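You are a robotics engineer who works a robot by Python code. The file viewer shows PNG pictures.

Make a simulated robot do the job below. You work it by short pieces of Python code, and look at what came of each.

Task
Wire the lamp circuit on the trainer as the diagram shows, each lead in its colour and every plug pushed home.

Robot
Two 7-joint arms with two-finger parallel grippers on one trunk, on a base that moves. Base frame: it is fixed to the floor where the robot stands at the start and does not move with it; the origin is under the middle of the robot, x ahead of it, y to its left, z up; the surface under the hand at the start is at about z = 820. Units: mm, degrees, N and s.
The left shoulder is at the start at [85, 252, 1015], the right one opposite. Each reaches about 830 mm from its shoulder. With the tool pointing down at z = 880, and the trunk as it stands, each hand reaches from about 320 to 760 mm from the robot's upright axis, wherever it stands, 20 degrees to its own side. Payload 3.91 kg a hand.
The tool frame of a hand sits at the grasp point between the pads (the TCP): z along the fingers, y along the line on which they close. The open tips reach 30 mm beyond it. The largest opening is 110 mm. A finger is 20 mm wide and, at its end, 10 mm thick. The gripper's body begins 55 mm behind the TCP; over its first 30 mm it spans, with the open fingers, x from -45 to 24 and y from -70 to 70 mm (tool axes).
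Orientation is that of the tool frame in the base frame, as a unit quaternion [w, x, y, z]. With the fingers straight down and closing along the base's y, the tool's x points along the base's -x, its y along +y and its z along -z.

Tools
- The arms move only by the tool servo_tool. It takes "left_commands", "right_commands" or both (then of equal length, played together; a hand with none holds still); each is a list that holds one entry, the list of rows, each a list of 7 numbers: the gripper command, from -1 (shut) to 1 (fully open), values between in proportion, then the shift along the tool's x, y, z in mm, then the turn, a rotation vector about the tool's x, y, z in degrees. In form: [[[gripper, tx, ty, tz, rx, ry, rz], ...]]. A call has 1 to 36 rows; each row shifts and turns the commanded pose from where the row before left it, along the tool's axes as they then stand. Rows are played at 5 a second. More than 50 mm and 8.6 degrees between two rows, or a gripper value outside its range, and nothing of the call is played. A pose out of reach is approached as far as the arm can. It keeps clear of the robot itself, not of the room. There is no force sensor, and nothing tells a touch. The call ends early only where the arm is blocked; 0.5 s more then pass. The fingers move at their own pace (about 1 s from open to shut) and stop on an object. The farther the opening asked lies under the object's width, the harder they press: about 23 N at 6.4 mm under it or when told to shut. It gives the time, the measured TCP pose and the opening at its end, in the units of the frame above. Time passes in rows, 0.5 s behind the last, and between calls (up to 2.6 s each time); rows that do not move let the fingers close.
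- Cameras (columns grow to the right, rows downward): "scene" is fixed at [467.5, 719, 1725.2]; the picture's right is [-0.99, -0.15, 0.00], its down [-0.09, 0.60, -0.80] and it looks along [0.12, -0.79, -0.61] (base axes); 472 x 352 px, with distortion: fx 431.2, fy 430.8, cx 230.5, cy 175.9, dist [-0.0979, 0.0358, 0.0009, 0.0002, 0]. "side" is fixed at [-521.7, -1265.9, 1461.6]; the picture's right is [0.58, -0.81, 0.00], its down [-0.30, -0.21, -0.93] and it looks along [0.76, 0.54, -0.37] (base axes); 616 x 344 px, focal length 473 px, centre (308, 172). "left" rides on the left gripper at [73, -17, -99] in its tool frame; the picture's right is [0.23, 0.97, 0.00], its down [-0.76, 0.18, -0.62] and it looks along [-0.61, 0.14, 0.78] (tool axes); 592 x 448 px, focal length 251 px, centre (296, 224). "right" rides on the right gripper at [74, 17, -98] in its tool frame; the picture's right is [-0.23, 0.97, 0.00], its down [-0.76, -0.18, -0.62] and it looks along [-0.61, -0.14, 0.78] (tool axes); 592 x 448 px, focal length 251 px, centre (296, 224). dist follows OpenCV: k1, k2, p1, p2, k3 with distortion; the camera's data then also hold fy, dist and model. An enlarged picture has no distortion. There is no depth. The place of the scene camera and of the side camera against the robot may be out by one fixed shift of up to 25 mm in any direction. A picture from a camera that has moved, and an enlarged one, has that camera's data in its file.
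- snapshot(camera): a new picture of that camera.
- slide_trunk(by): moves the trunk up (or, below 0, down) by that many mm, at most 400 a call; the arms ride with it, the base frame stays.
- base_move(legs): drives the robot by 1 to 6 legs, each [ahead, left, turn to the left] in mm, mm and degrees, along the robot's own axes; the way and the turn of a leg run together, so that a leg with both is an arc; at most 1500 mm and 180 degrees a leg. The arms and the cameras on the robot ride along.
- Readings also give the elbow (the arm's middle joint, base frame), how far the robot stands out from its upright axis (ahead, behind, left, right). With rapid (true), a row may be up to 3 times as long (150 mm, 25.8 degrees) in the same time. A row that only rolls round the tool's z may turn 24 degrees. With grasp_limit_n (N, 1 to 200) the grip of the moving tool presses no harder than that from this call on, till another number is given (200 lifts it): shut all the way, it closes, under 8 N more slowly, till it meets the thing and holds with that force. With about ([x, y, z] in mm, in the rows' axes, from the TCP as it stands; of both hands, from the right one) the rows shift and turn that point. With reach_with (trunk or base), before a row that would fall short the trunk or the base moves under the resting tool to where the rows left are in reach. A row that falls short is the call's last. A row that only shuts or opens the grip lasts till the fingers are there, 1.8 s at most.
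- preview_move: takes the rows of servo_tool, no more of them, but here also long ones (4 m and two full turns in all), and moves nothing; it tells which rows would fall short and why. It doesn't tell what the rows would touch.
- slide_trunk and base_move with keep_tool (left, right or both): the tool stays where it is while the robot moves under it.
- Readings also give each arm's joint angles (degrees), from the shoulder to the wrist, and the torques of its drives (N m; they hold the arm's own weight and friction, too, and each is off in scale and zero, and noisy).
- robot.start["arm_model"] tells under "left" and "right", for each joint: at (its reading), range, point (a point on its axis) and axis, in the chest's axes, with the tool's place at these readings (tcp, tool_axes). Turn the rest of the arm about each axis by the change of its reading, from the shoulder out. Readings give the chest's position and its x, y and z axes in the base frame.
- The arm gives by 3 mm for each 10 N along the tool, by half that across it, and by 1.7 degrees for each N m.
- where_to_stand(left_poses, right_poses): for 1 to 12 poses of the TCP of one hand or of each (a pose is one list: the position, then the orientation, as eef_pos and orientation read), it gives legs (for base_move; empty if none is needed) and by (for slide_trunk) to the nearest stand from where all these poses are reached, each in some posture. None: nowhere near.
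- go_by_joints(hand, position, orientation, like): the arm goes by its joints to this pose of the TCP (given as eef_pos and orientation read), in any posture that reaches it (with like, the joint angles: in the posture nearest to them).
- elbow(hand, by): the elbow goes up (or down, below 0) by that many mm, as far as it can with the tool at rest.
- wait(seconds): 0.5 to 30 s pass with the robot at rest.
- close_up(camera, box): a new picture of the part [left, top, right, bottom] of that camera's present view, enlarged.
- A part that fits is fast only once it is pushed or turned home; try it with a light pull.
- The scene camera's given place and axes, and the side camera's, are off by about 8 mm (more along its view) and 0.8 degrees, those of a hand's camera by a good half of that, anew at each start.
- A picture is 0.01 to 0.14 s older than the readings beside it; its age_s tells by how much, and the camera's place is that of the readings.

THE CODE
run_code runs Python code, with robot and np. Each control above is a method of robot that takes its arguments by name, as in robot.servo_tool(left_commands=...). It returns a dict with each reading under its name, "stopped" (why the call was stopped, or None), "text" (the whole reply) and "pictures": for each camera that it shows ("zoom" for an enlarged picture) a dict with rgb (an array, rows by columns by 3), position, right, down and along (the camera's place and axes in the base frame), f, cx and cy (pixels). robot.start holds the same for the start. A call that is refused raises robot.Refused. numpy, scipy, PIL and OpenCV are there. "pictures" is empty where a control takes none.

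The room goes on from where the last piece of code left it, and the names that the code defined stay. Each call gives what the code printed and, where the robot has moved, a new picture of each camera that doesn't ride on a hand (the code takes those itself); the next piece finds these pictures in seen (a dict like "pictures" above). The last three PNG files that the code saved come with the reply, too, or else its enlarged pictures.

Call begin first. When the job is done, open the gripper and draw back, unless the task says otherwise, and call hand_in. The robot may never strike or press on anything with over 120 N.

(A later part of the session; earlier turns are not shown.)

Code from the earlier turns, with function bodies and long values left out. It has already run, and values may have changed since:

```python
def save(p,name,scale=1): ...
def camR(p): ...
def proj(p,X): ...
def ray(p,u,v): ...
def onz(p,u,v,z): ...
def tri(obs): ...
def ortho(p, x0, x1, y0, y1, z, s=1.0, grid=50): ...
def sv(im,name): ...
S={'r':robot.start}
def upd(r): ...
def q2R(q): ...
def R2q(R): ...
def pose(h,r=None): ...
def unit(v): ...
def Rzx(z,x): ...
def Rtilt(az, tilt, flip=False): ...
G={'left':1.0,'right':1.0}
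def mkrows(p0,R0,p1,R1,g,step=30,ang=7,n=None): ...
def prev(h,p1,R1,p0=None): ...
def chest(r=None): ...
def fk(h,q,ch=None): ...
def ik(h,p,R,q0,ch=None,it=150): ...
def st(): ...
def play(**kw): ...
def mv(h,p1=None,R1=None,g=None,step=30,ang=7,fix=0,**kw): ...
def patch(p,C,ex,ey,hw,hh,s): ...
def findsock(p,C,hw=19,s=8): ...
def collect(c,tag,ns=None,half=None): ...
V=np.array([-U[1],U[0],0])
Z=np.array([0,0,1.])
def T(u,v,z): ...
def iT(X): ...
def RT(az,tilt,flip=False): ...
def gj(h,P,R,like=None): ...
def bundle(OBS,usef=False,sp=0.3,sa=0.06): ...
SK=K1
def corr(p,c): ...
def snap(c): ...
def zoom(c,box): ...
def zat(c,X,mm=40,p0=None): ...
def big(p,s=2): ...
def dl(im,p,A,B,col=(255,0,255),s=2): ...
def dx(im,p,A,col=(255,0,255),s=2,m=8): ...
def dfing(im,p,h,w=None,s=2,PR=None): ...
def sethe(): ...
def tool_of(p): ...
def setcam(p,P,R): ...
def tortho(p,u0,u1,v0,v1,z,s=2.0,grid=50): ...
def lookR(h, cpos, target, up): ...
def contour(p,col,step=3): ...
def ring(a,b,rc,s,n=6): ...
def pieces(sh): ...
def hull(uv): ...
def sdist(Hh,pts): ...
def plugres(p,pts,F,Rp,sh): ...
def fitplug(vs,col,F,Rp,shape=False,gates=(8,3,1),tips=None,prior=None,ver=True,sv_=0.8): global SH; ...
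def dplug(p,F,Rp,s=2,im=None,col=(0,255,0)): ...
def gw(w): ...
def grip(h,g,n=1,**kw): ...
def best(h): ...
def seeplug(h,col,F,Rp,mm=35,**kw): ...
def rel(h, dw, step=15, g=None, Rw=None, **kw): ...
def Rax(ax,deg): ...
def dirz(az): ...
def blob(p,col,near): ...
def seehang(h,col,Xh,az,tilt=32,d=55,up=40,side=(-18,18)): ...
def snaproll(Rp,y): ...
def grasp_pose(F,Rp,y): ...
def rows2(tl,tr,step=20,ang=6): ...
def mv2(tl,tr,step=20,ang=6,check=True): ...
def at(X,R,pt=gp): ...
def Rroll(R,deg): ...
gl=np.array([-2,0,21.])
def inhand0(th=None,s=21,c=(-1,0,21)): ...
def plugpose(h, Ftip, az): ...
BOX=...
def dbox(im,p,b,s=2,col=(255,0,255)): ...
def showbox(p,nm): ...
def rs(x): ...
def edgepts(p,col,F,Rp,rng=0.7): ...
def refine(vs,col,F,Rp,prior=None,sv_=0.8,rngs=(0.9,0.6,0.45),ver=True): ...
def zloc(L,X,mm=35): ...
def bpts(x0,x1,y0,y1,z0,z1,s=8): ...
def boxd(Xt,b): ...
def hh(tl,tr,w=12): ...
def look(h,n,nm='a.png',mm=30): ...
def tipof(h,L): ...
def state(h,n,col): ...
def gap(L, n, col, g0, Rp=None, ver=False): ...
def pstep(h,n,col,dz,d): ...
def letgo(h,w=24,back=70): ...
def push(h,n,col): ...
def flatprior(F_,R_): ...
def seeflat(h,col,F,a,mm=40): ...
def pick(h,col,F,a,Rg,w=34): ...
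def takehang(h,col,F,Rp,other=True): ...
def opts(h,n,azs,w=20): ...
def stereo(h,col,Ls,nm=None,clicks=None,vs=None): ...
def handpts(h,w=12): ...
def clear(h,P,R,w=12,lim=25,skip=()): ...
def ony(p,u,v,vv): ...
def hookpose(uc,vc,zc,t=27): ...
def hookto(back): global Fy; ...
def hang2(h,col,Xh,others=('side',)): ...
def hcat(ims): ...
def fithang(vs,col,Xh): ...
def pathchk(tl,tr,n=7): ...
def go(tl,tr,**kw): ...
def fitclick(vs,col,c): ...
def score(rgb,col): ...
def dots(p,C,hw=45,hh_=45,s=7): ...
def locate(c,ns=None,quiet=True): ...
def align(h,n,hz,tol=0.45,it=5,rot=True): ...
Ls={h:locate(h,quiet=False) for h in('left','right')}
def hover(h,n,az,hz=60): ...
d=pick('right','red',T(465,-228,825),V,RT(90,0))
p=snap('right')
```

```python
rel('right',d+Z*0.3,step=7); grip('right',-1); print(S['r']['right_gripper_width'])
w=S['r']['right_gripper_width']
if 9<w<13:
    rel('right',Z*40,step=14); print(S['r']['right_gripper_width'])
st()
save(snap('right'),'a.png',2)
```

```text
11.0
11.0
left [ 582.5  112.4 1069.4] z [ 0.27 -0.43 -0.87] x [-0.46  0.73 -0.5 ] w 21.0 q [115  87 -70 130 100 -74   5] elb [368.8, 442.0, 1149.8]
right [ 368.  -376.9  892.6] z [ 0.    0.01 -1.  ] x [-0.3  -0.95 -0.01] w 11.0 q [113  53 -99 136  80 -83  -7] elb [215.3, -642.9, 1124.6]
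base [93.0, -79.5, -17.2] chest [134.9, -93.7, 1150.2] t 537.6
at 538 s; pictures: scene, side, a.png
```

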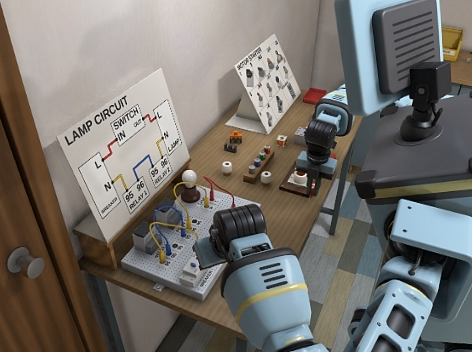

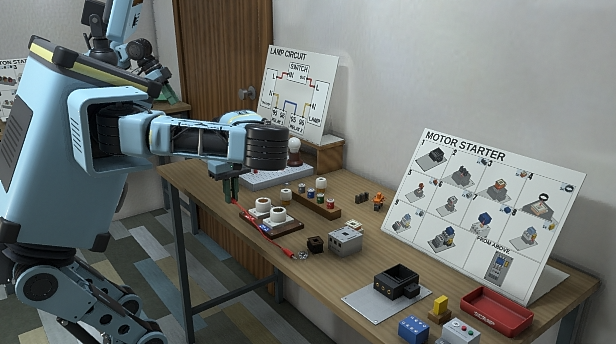

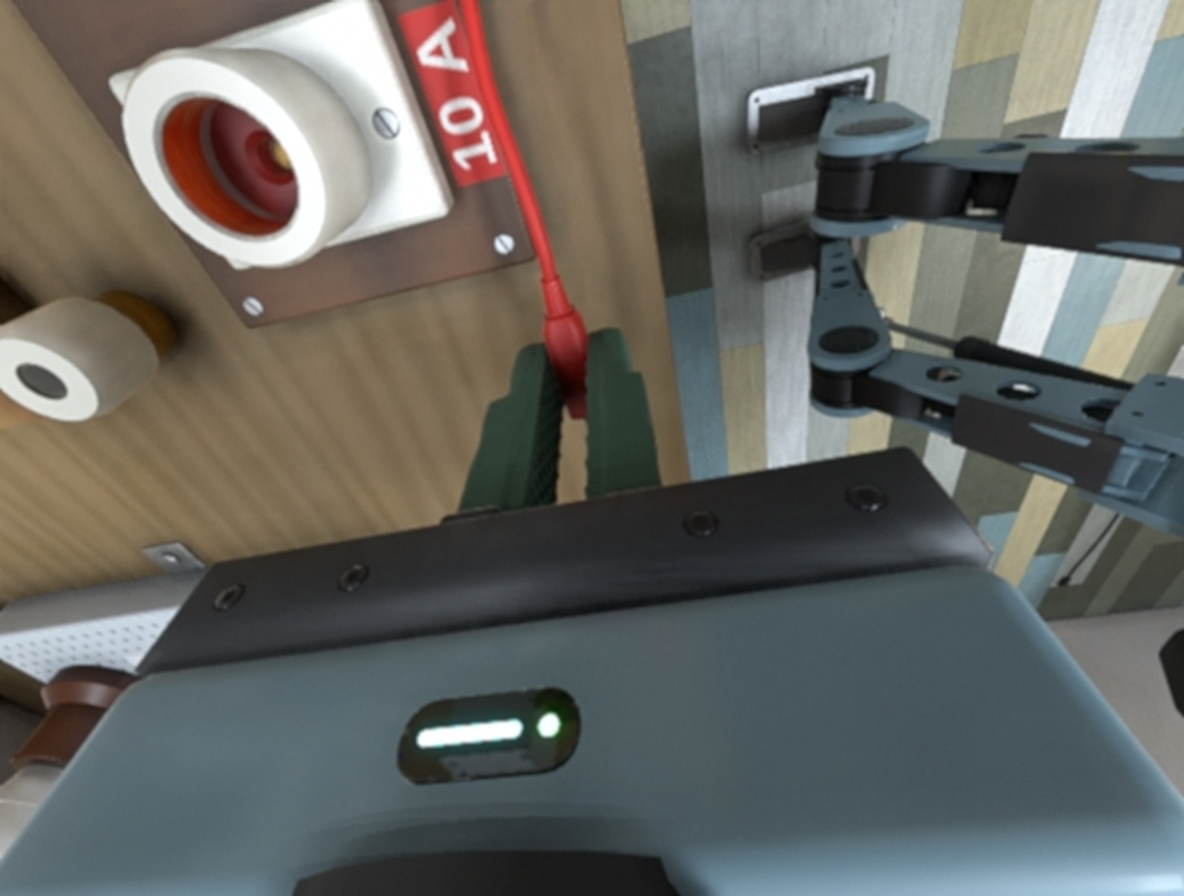

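```python
go(None,at(T(460,-320,980),RT(90,20)),step=14)
save(zat('side',T(470,-480,840),110),'a.png',1)
go(None,at(T(460,-400,1065),RT(90,42)),step=14)
save(zat('side',T(470,-480,860),110),'b.png',1)
st()
```

```text
left [ 582.5  112.3 1069.4] z [ 0.26 -0.42 -0.87] x [-0.46  0.73 -0.5 ] w 21.0 q [115  87 -70 130 100 -74   5] elb [368.8, 442.0, 1149.8]
right [ 309.4 -538.7 1084.8] z [ 0.2   0.64 -0.74] x [-0.23 -0.7  -0.67] w 11.0 q [121  96 -79 118 135 -86 -63] elb [-28.1, -655.2, 1146.2]
base [93.0, -79.5, -17.2] chest [134.8, -93.8, 1150.2] t 543.6
at 544 s; pictures: scene, side, a.png, b.png
```

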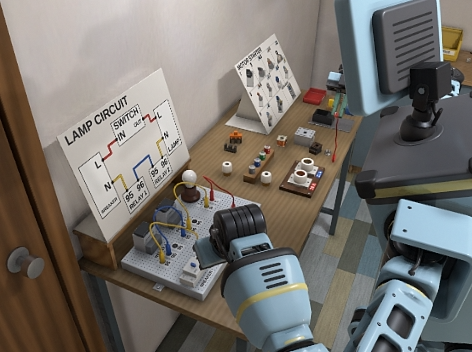

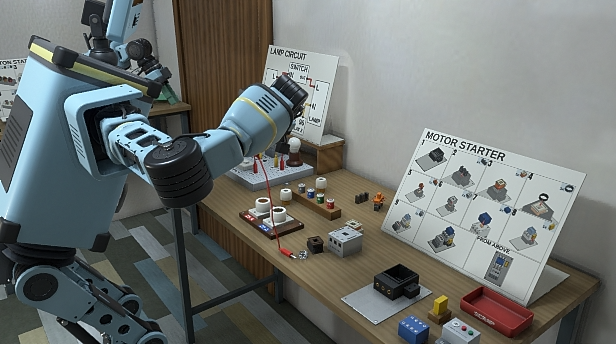

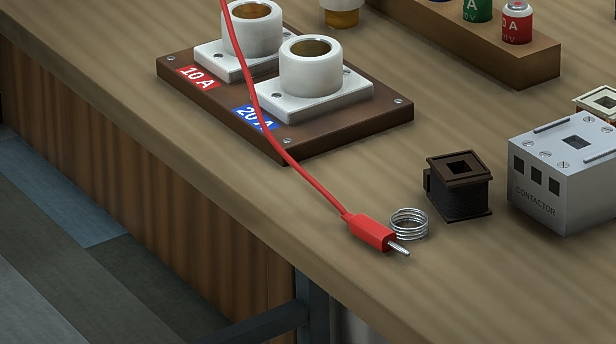

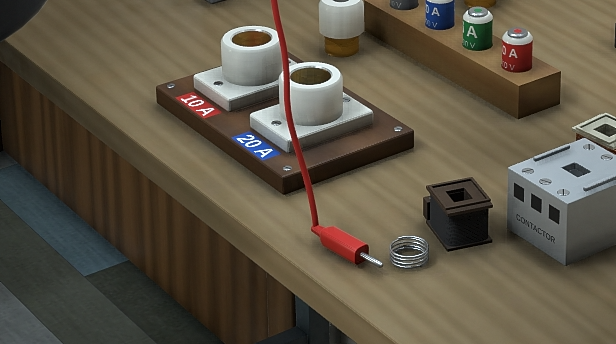

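```python
go(None,at(T(458,-440,1120),RT(90,58)),step=12)
save(zat('side',T(470,-480,860),110),'a.png',1)
go(None,at(T(458,-440,1200),RT(90,66)),step=14)
save(zat('side',T(470,-480,880),110),'b.png',1)
st()
```

```text
left [ 582.6  112.4 1069.3] z [ 0.26 -0.42 -0.87] x [-0.46  0.73 -0.5 ] w 21.0 q [117  87 -72 130 100 -74   5] elb [369.9, 443.3, 1151.4]
right [ 292.4 -585.  1209.1] z [ 0.28  0.87 -0.41] x [-0.12 -0.39 -0.91] w 11.0 q [125  95 -73  99 160 -96 -64] elb [-22.8, -658.7, 1151.1]
base [93.0, -79.5, -17.2] chest [134.9, -93.7, 1150.5] t 550.1
at 551 s; pictures: scene, side, a.png, b.png
```

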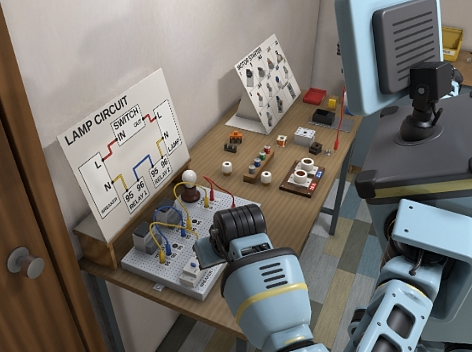

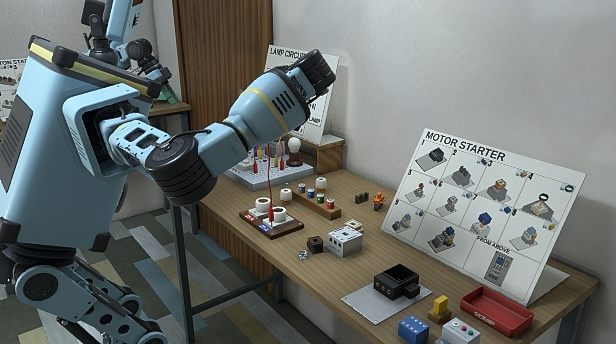

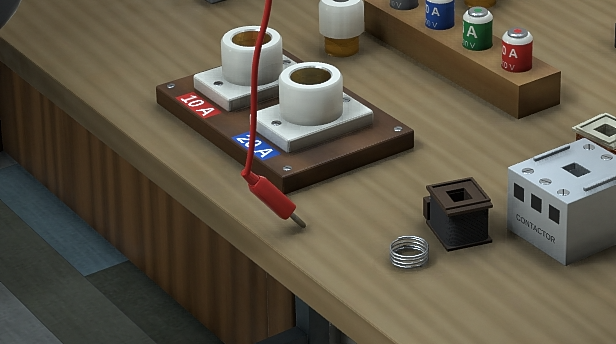

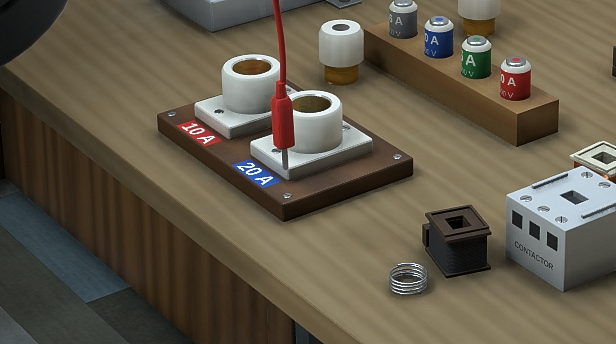

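```python
go(None,at(T(480,-330,1280),RT(80,76)),step=18)
upd(robot.base_move(legs=[[0,80,0]])); st()
print(iT(pose('left')[0]),iT(pose('right')[0]))
print(BOX)
```

```text
left [ 606.7  191.  1068.8] z [ 0.26 -0.43 -0.87] x [-0.46  0.73 -0.5 ] w 21.0 q [117  87 -72 130 100 -74   5] elb [389.9, 517.5, 1150.8]
right [ 364.1 -407.6 1289.8] z [ 0.45  0.86 -0.24] x [-0.11 -0.21 -0.97] w 11.0 q [128  90 -65 113 161 -68 -45] elb [21.8, -588.9, 1159.0]
base [116.7, -3.0, -16.9] chest [158.8, -17.9, 1150.6] t 554.7
[ 517.98  369.13 1068.8 ] [ 472.24 -275.14 1289.8 ]
{'board': (595, 852, -132, 250, 819, 850), 'r1lo': (780, 802, 132, 185, 850, 884), 'r1': (800, 845, 132, 185, 850, 925), 'r2lo': (781, 803, 22, 75, 850, 884), 'r2': (801, 846, 22, 75, 850, 925), 'brk': (621, 667, 146, 234, 850, 876), 'brk2': (621, 667, 166, 214, 850, 891), 'lever': (637, 651, 186, 204, 890, 903), 'sw': (628, 680, -32, 28, 850, 878), 'lamp': (782, 842, -106, -46, 850, 966), 'shelf': (851, 975, -165, 280, 905, 926), 'diag': (858, 975, -162, 280, 925, 1250), 'table': (432, 975, -1100, 300, 780, 819), 'p_R1_96': (np.float64(733.6841388629014), np.float64(747.6841388629014), np.float64(151.3521953755523), np.float64(165.3521953755523), np.float64(849.8362872555338), np.float64(895.8362872555338)), 'p_R2_95': (np.float64(734.4106526712184), np.float64(748.4106526712184), np.float64(73.47389928222653), np.float64(87.47389928222653), np.float64(849.8362872555338), np.float64(895.8362872555338)), 'c_R2_95': (738, 760, 72, 86, 895, 950), 'c_R1_96': (735, 760, 152, 170, 895, 950), 'p_LN': (np.float64(735.706720843412), np.float64(749.706720843412), np.float64(-65.1553685202942), np.float64(-51.1553685202942), np.float64(849.8362872555338), np.float64(895.8362872555338)), 'p_R2_96': (np.float64(734.7162579778476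), np.float64(748.7162579778476), np.float64(41.665081233328365), np.float64(55.665081233328365), np.float64(849.8362872555338), np.float64(895.8362872555338)), 'wall': (975, 1100, -1200, 400, 0, 2000), 'panel': (858, 970, -155, -143, 819, 910), 'cap1': (757, 795, -288, -250, 819, 868), 'cap2': (612, 650, -296, -256, 819, 868), 'fuses': (668, 712, -450, -252, 819, 885), 'ecore': (803, 855, -415, -395, 819, 852), 'orange': (812, 868, -505, -450, 819, 872), 'card': (742, 940, -1000, -565, 819, 1130), 'p_R1_95': (np.float64(733.3811547889578), np.float64(747.3811547889578), np.float64(183.16060301518783), np.float64(197.16060301518783), np.float64(849.8362872555338), np.float64(895.8362872555338)), 'p_BN': (np.float64(666.2342316958174), np.float64(680.2342316958174), np.float64(108.74718432717147), np.float64(122.74718432717147), np.float64(849.8362872555338), np.float64(895.8362872555338)), 'c_BN': (668, 700, 108, 150, 895, 960), 'c_LN': (738, 770, -66, -50, 895, 950), 'p_LL': (np.float64(736.0535924086143), np.float64(750.0535924086143), np.float64(-101.0602998960331), np.float64(-87.0602998960331), np.float64(849.8362872555338), np.float64(895.8362872555338)), 'p_OUT': (np.float64(647.9616765190559), np.float64(661.9616765190559), np.float64(-70.93426790359104), np.float64(-56.93426790359103), np.float64(849.8362872555338), np.float64(895.8362872555338)), 'c_OUT': (648, 750, -110, -55, 895, 1000), 'fbase': (476, 592, -442, -266, 819, 840), 'fhold': (500, 585, -420, -285, 819, 882)}
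at 555 s; pictures: scene, side
```

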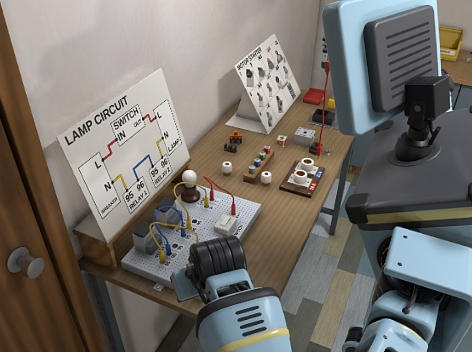

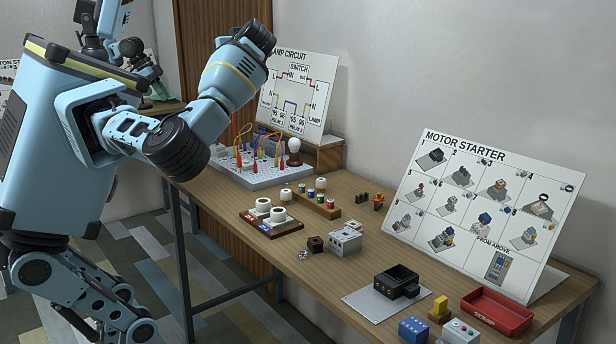

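```python
go(None,at(T(560,-120,1285),RT(74,80)),step=20)
go(None,at(T(595,30,1280),RT(70,80)),step=16)
Xh=T(595,30,1280)-Z*291
az=-40; Rl=RT(az,34); G['left']=gw(60)
go((Xh-Rl@[0,0,20]-dirz(az)*75+Z*35,Rl),None)
upd(robot.wait(seconds=3))
vs=[zat('left',Xh,50),zat('side',Xh,55)]
st()
F,Rp=fithang(vs,'red',Xh)
```

```text
left [ 527.9  -84.5 1040.3] z [ 0.3  -0.47 -0.83] x [-0.44  0.7  -0.56] w 60.0 q [116  35 -79 133  69 -79  58] elb [574.1, 292.4, 1150.9]
right [ 560.6 -177.8 1280.4] z [ 0.61  0.77 -0.17] x [-0.1  -0.14 -0.98] w 11.0 q [143  48 -91 117 112 -19   3] elb [241.9, -546.2, 1251.7]
base [116.8, -2.8, -16.9] chest [158.9, -18.7, 1152.1] t 569.4
refine n [[(0, 130), (1, 36), (3, 53)], [(0, 69), (1, 16), (3, 30)]] med 0.074 off [[0.02, -0.07, -0.09], [0.22, 1.24, 1.89]]
hang F [594.67  15.53 970.85] axis [-0.    0.01 -1.  ] roll 82.1 exp [595.  30. 989.] tri [1. 1.] c 0.97
at 569 s; pictures: scene, side, a.png
```

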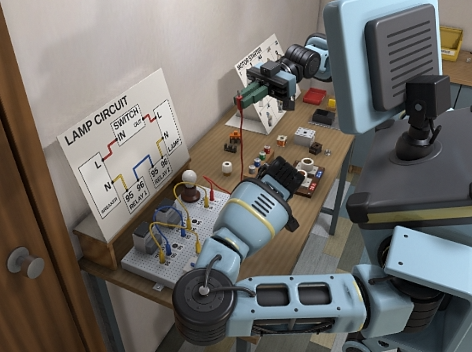

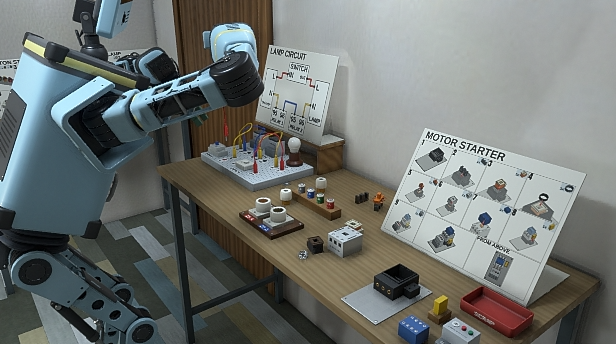

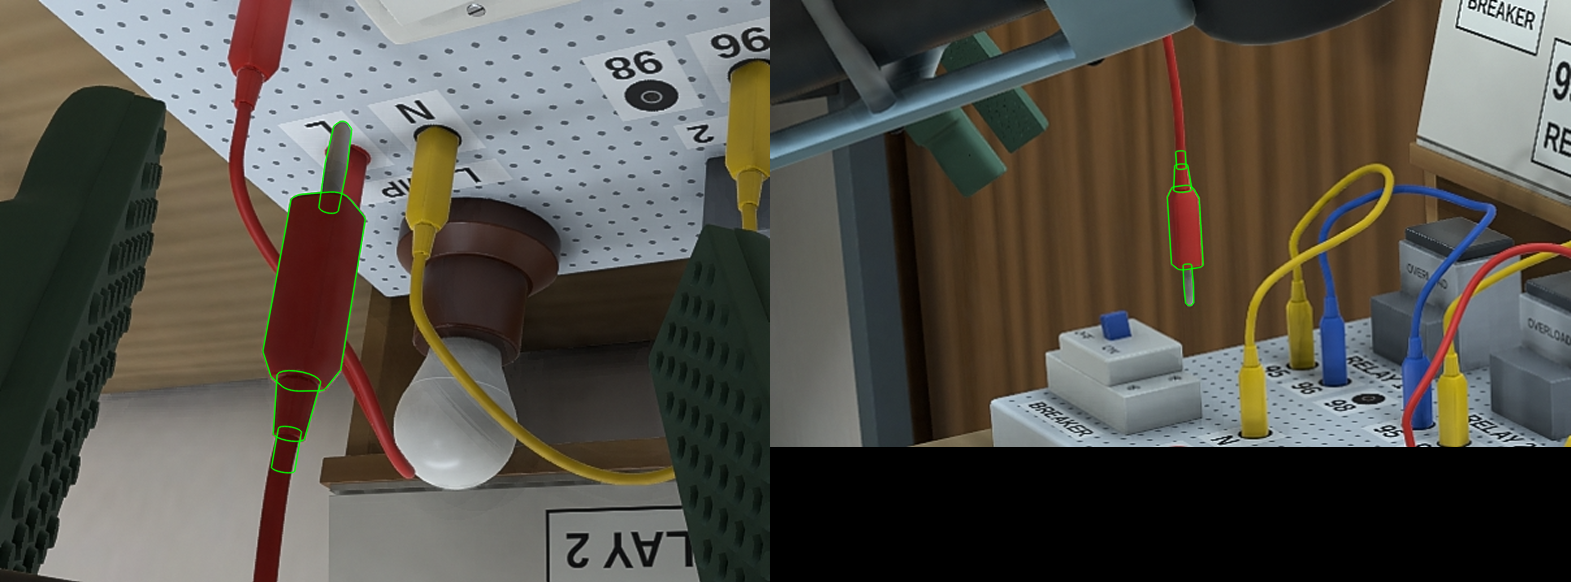

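```python
takehang('left','red',F,Rp); st()
```

```text
hands 60 [] z [ 0.56 -0.07 -0.82]
refine n [[(0, 147), (1, 36), (3, 50)]] med 0.061 off [[0.0, -0.0, -0.0]]
F in tool [ 7.12  3.42 39.39] [ 0.58 -0.    0.82] want [11.05  0.   38.2 ] moved [-0.08  1.63 -0.32]
refine n [[(0, 151), (1, 35), (3, 48)]] med 0.073 off [[0.0, -0.0, -0.0]]
F in tool [11.28 -0.49 38.27] [ 0.57 -0.    0.82] want [11.05  0.   38.2 ] moved [ 0.5  -0.33  0.64]
width 11.1
left [ 559.8 -161.9 1008.8] z [ 0.51 -0.25 -0.82] x [-0.74  0.36 -0.57] w 11.1 q [117  14 -86 115  58 -94  90] elb [581.3, 171.3, 1149.0]
right [ 560.6 -177.8 1280.4] z [ 0.61  0.77 -0.17] x [-0.11 -0.14 -0.98] w 11.0 q [144  48 -91 116 112 -19   3] elb [239.4, -548.6, 1252.2]
base [116.8, -2.8, -16.9] chest [159.1, -17.8, 1149.8] t 574.7
at 575 s; pictures: scene, side, a.png
```

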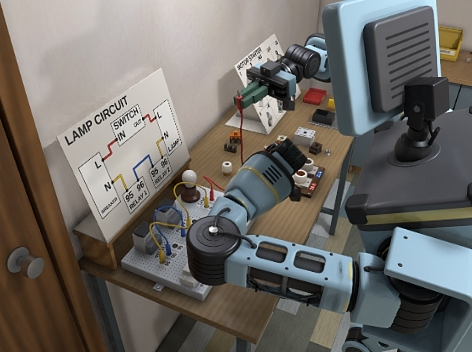

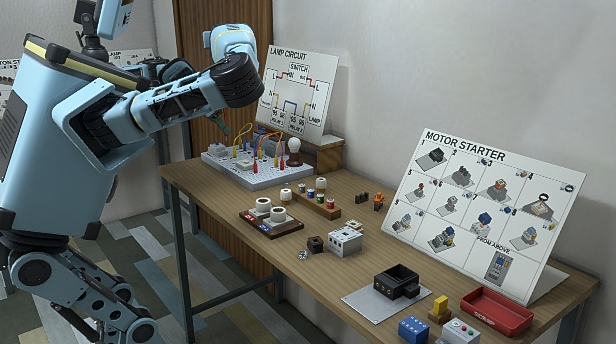

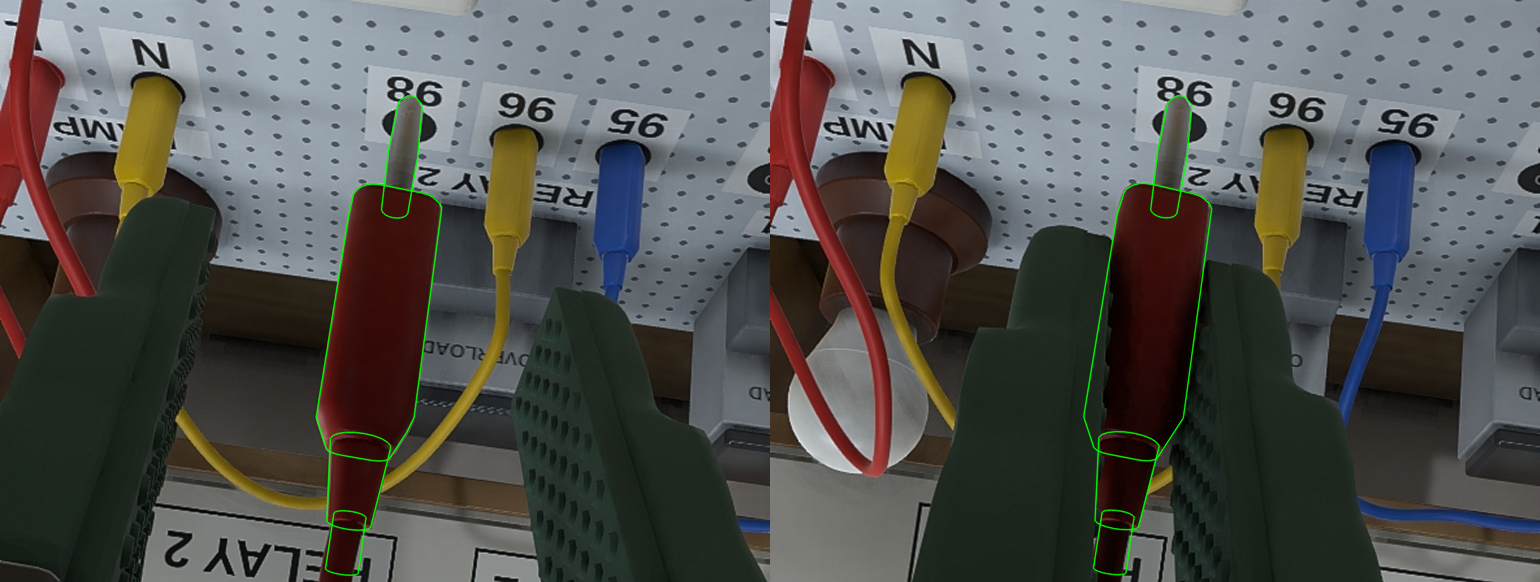

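```python
Rh=RT(75,80)
go(at(T(603,50,1005),RT(-40,34),gl),at(T(618,20,1250),RT(70,80)))
go(at(T(600,70,1030),RT(-60,33),gl),at(T(630,-30,1190),Rh))
go(at(T(600,70,1110),RT(-65,33),gl),at(T(630,-40,1120),Rroll(Rh,85)),ang=8)
st(); save(zat('side',T(610,10,1100),150),'a.png',1); save(snap('left'),'b.png',1)
```

```text
left [ 592.5 -109.1 1125.8] z [ 0.07 -0.54 -0.84] x [-0.1   0.84 -0.54] w 11.1 q [123  34 -73 108  96 -76  11] elb [575.5, 284.2, 1185.1]
right [ 569.9 -254.8 1125.2] z [ 0.54  0.83 -0.17] x [-0.84  0.53 -0.09] w 11.0 q [114  59 -85 115 144 -22  30] elb [207.8, -579.4, 1139.8]
base [116.8, -2.8, -16.9] chest [157.3, -18.2, 1151.7] t 580.5
at 580 s; pictures: scene, side, a.png, b.png
```

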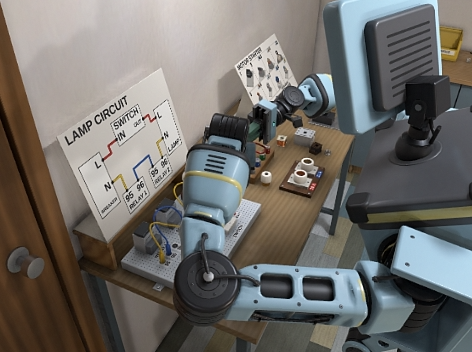

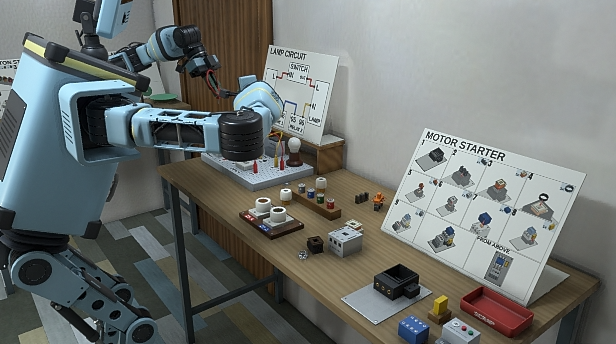

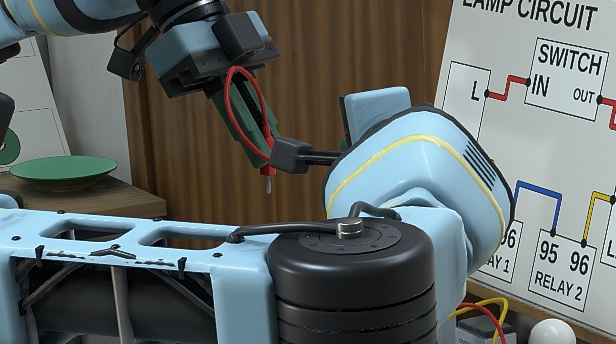

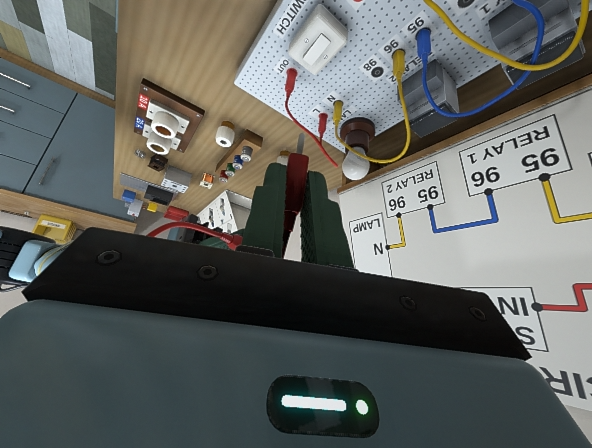

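```python
go(at(T(600,70,1180),RT(-65,33),gl),at(T(612,8,1040),Rroll(Rh,170)),ang=8)
st(); save(zat('side',T(610,10,1100),150),'a.png',1); save(snap('right'),'b.png',1.5); save(zat('scene',T(610,10,1100),200),'c.png',1)
```

```text
left [ 589.3 -104.8 1195.6] z [ 0.06 -0.54 -0.84] x [-0.11  0.84 -0.54] w 11.1 q [130  31 -69 102 103 -82  10] elb [569.3, 277.1, 1223.9]
right [ 571.4 -202.3 1044. ] z [ 0.54  0.83 -0.17] x [-0.04  0.23  0.97] w 11.0 q [108  53 -91 117 141 -10 110] elb [239.9, -565.3, 1106.4]
base [116.8, -2.8, -16.9] chest [158.7, -19.2, 1149.9] t 583.2
at 583 s; pictures: scene, side, a.png, b.png, c.png
```

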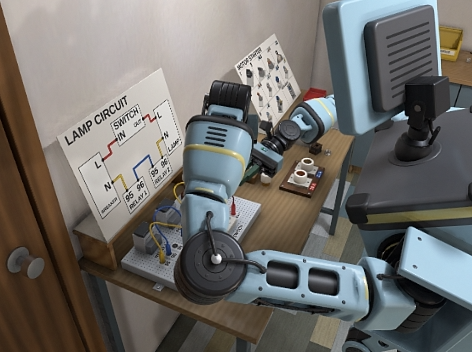

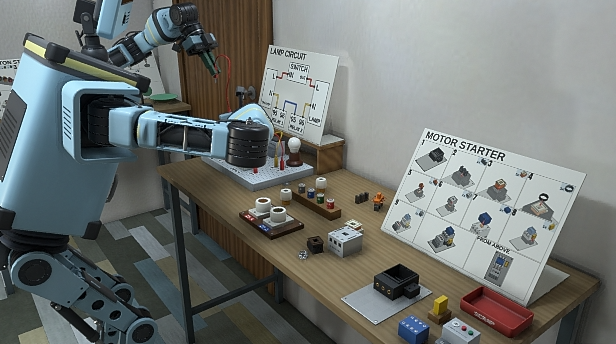

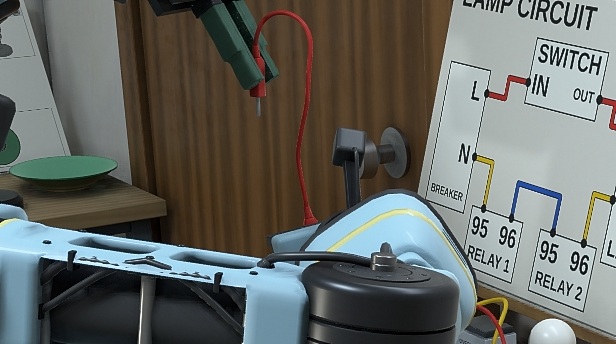

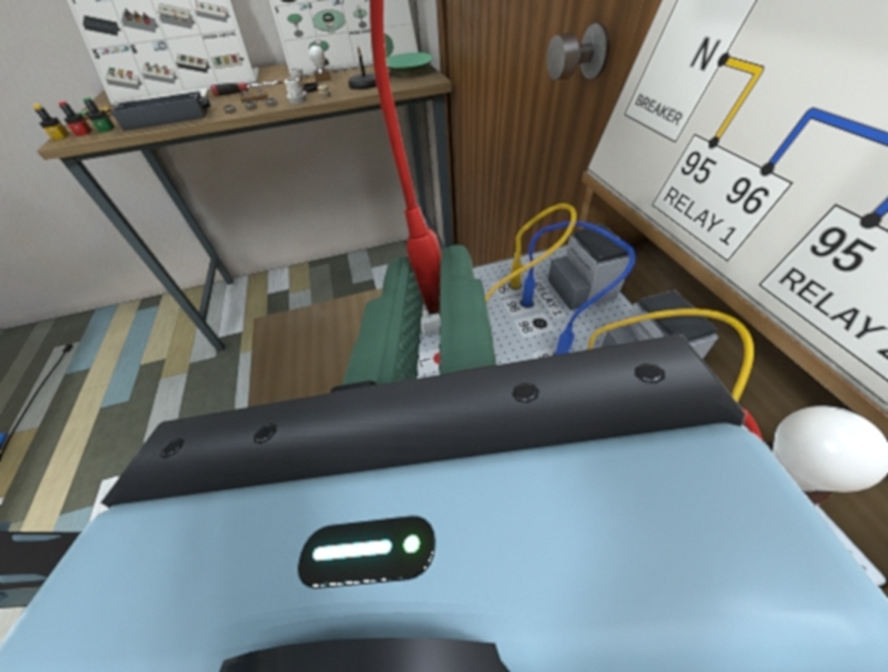

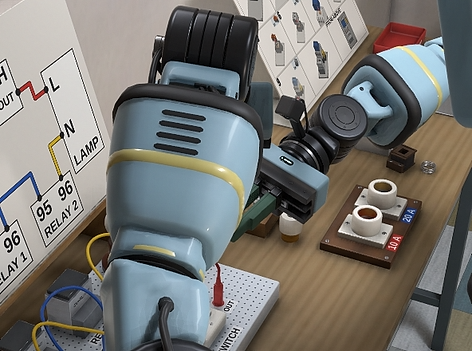

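```python
grip('right',gw(70)); P,R=pose('right'); rel('right',-R[:,2]*70,step=15)
P,R=pose('right'); go(None,(P+Z*10,Rroll(RT(72,62),85)),ang=8)
Xh=T(598,17,1015); Rr=RT(70,36)
go(None,(Xh-Rr@[0,0,20]-dirz(70)*80+Z*25,Rr),ang=8)
upd(robot.wait(seconds=3)); st()
vs=[zat('right',Xh,55),zat('left',Xh,60)]
sv(hcat([v['rgb'] for v in vs]),'b.png')
F,Rp=fithang(vs,'red',Xh)
```

```text
left [ 589.1 -105.3 1195.7] z [ 0.06 -0.54 -0.84] x [-0.11  0.84 -0.54] w 11.1 q [129  31 -69 102 102 -82  10] elb [569.3, 277.1, 1223.9]
right [ 517.9 -241.2 1055.7] z [ 0.36  0.46 -0.81] x [-0.5  -0.64 -0.59] w 69.9 q [117  50 -78 122  95 -64   4] elb [255.6, -563.6, 1153.1]
base [116.8, -2.8, -16.9] chest [157.5, -18.4, 1153.3] t 594.3
refine n [[(0, 142), (1, 33), (3, 44)], [(0, 77), (1, 15), (3, 27)]] med 0.097 off [[1.02, 0.54, 0.85], [-0.98, -0.54, -0.87]]
hang F [616.14  23.57 990.12] axis [ 0.07  0.01 -1.  ] roll 34.5 exp [ 598.   17. 1015.] tri [2. 2.] c 0.79
at 594 s; pictures: scene, side, b.png, a.png
```

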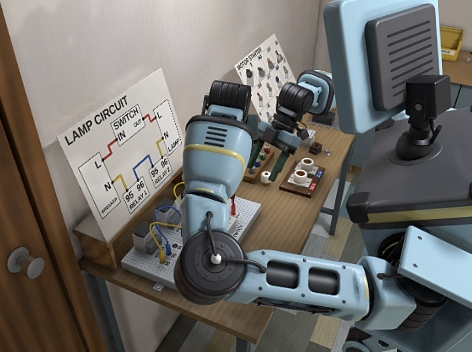

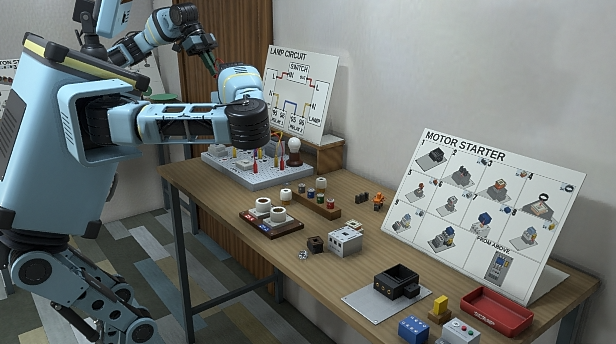

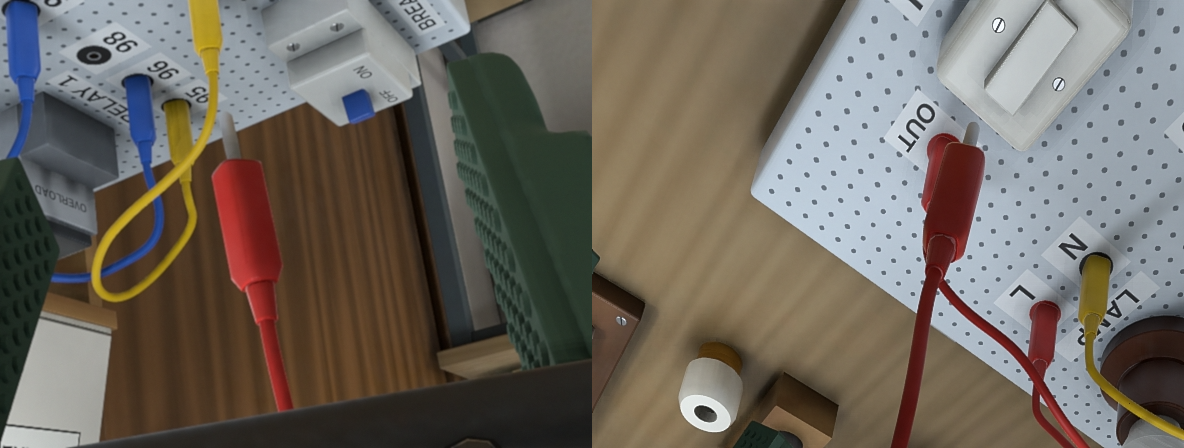

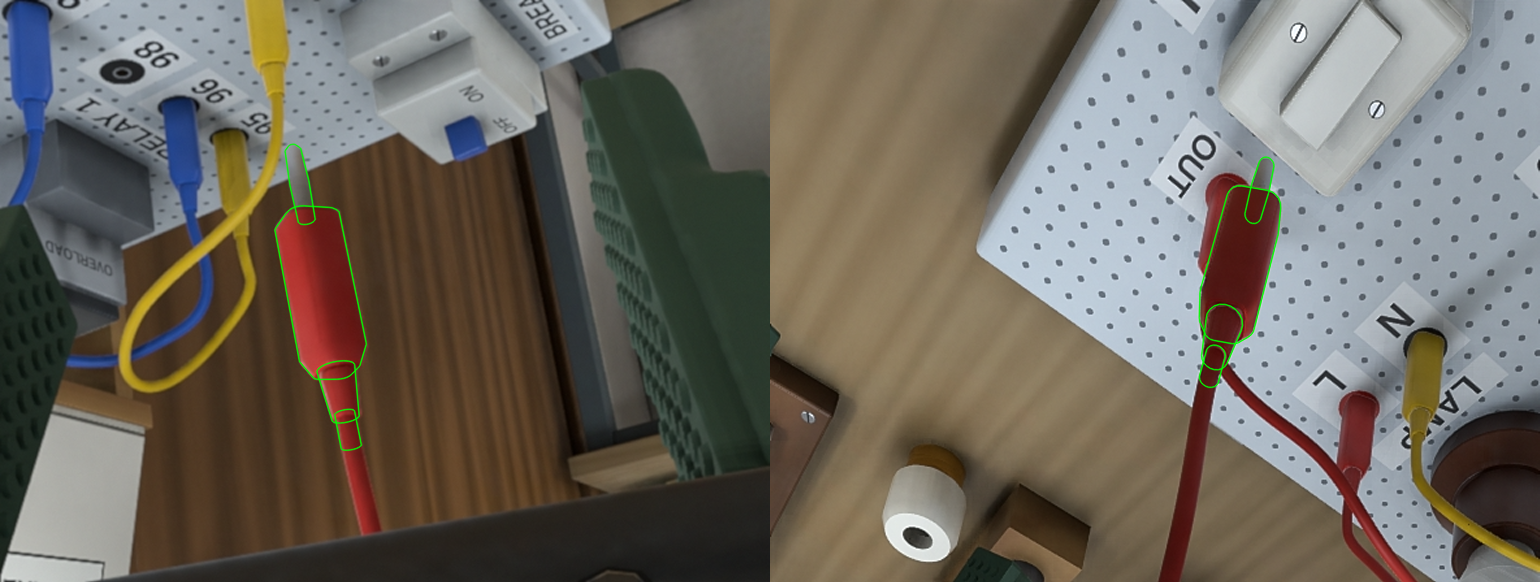

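```python
for a in (30,120):
    tr=grasp_pose(F,Rp,RT(a,30)[:,1]); q=ik('right',*tr,S['r']['right_joint angles'])
    print(a,iT(tr[0]),iT(tr[1][:,2]),'hands',hh(pose('left'),tr,30),clear('right',*tr,44),q[0].round(0),q[1])
```

```text
30 [ 603.09   15.76 1026.86] [ 0.53  0.34 -0.78] hands 53 [] [109.  29. -77. 121.  57. -81.  56.] 3.9484700634630496e-13
120 [ 620.94   12.43 1028.  ] [-0.27  0.48 -0.83] hands 75 [] [105.  22. -66.  84. 106. -90. -62.] 2.5579538487363607e-13
at 594 s; pictures: none, as the robot has not moved
```

```python
tr=grasp_pose(F,Rp,RT(30,30)[:,1]); back=-unit(tr[1][:,2]*[1,1,0])
go(None,(tr[0]+back*70+Z*10,tr[1]))
takehang('right','red',F,Rp); st()
```

```text
hands 54 [] z [ 0.53  0.34 -0.78]
refine n [[(0, 151), (1, 35), (3, 48)]] med 0.075 off [[0.0, 0.0, -0.0]]
F in tool [ 5.69 -0.61 42.21] [ 0.57 -0.01  0.82] want [11.05  0.   38.2 ] moved [ 1.7   0.17 -0.42]
refine n [[(0, 146), (1, 36), (3, 49)]] med 0.065 off [[0.0, 0.0, -0.0]]
F in tool [11.83 -0.59 37.78] [ 0.57 -0.01  0.82] want [11.05  0.   38.2 ] moved [-0.66 -0.75 -0.88]
width 10.9
left [ 590.5 -104.4 1196.1] z [ 0.06 -0.54 -0.84] x [-0.11  0.84 -0.54] w 11.1 q [132  32 -71 102 104 -81  10] elb [566.9, 278.4, 1225.4]
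right [ 580.5 -171.7 1026.5] z [ 0.6   0.16 -0.78] x [-0.75 -0.24 -0.62] w 10.9 q [120  30 -86 120  62 -74  60] elb [354.0, -485.4, 1154.9]
base [116.8, -2.8, -16.9] chest [159.7, -20.3, 1145.2] t 599.8
at 600 s; pictures: scene, side, a.png
```

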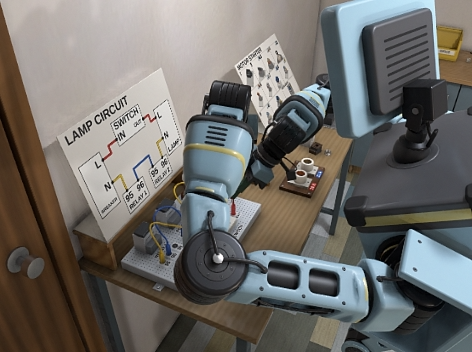

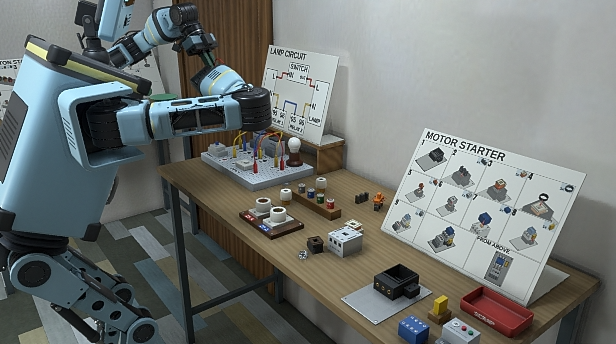

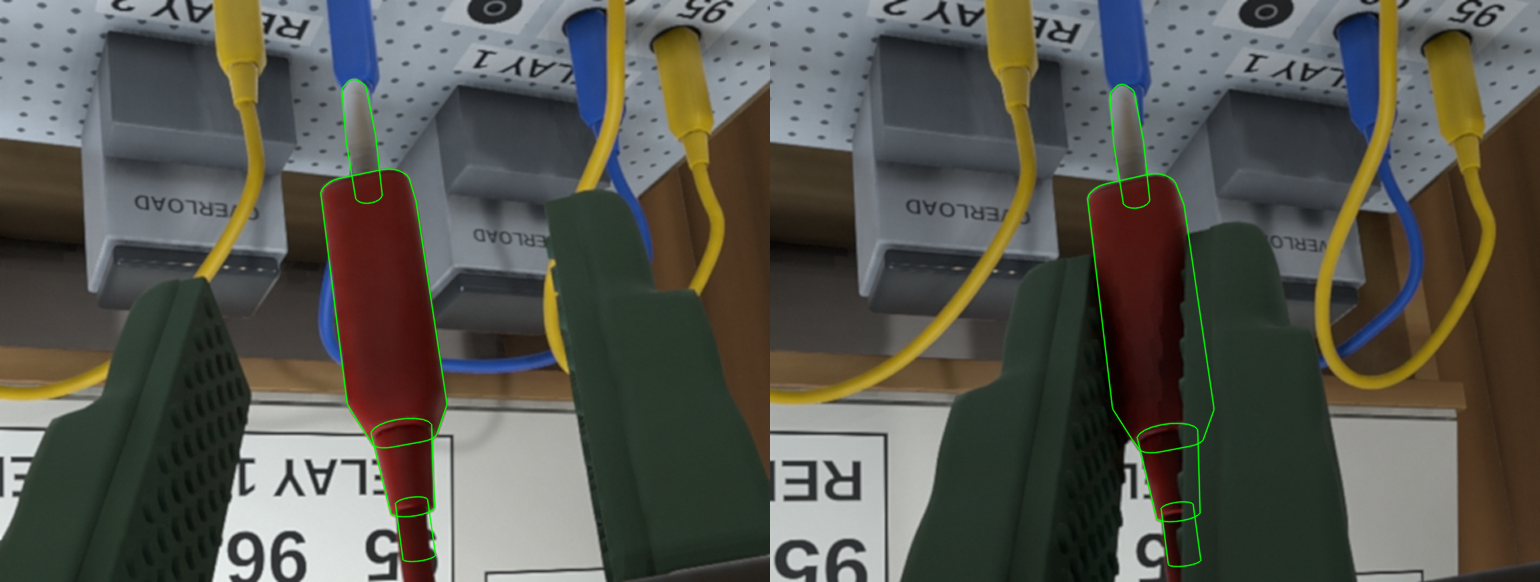

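```python
go(plugpose('left',T(602,110,1085),-55),plugpose('right',T(612,10,968),45))
go(plugpose('left',T(606,118,1000),-45),plugpose('right',T(614,8,950),45))
go(plugpose('left',T(614,112,930),-35),plugpose('right',T(618,14,930),40))
st()
Ls={h:locate(h,quiet=False) for h in('left','right')}
stereo('left','red',Ls,'a.png'); stereo('right','red',Ls,'b.png')
sv(hcat([Ls['left']['rgb'],Ls['right']['rgb']]),'c.png')
```

```text
path 17 []
Traceback (most recent call last):
  File "code111", line 3, in <module>
    go(plugpose('left',T(614,112,930),-35),plugpose('right',T(618,14,930),40))
    ~~^^^^^^^^^^^^^^^^^^^^^^^^^^^^^^^^^^^^^^^^^^^^^^^^^^^^^^^^^^^^^^^^^^^^^^^^
  File "code81", line 15, in go
    if d<18 or bad: print('path',d,bad); raise RuntimeError('path')
                                         ^^^^^^^^^^^^^^^^^^^^^^^^^^
RuntimeError: path
at 603 s; pictures: scene, side
```

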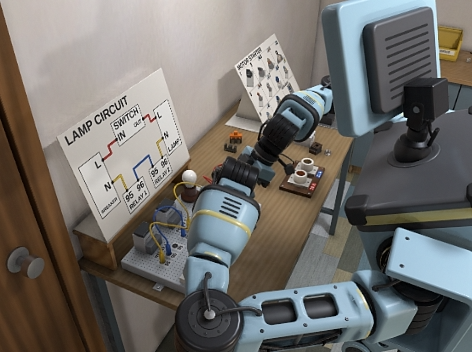

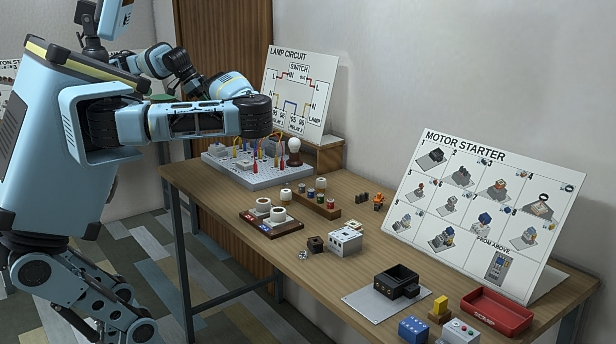

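```python
tl,tr=plugpose('left',T(612,118,930),-38),plugpose('right',T(616,8,930),44)
print(pathchk(tl,tr))
go(tl,tr)
st()
Ls={h:locate(h,quiet=False) for h in('left','right')}
stereo('left','red',Ls,'a.png'); stereo('right','red',Ls,'b.png')
sv(hcat([Ls['left']['rgb'],Ls['right']['rgb']]),'c.png')
```

```text
(36, [])
left [611.6 -66.3 985.8] z [ 0.32 -0.48 -0.82] x [-0.46  0.68 -0.57] w 11.0 q [115  42 -86 124  66 -68  47] elb [564.8, 331.3, 1126.2]
right [ 577.8 -188.2  984.4] z [ 0.52  0.25 -0.82] x [-0.74 -0.36 -0.57] w 10.9 q [117  35 -89 119  66 -66  46] elb [332.4, -508.8, 1134.2]
base [116.8, -2.8, -16.9] chest [159.7, -18.6, 1143.5] t 603.9
loc left ['BL', 'IN', 'R1_98', 'R2_98'] 208 [ 1.58 -0.86  0.43 -0.    0.01 -0.07] 0.014885827758415031
loc right ['BL', 'IN', 'R2_98'] 212 [-0.3  -0.1   0.08 -0.01  0.1   0.02] 0.013438192177904682
refine n [[(0, 55), (1, 13), (3, 50)], [(0, 37), (1, 3), (3, 61)]] med 0.061 off [[-0.02, 0.01, -0.02], [0.02, -0.01, 0.02]]
left F [11.69 -0.83 37.12] axis [0.57 0.   0.82] 34.89 tip [21.87 -0.77 51.72] finger over face 6.8
refine n [[(0, 61), (1, 14), (3, 47)], [(0, 38), (1, 13), (3, 61)]] med 0.059 off [[-0.0, 0.0, -0.0], [0.0, -0.0, 0.0]]
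right F [11.83 -0.59 37.25] axis [0.57 0.   0.82] 34.72 tip [21.97 -0.53 51.88] finger over face 7.0
at 604 s; pictures: scene, side, a.png, b.png, c.png
```

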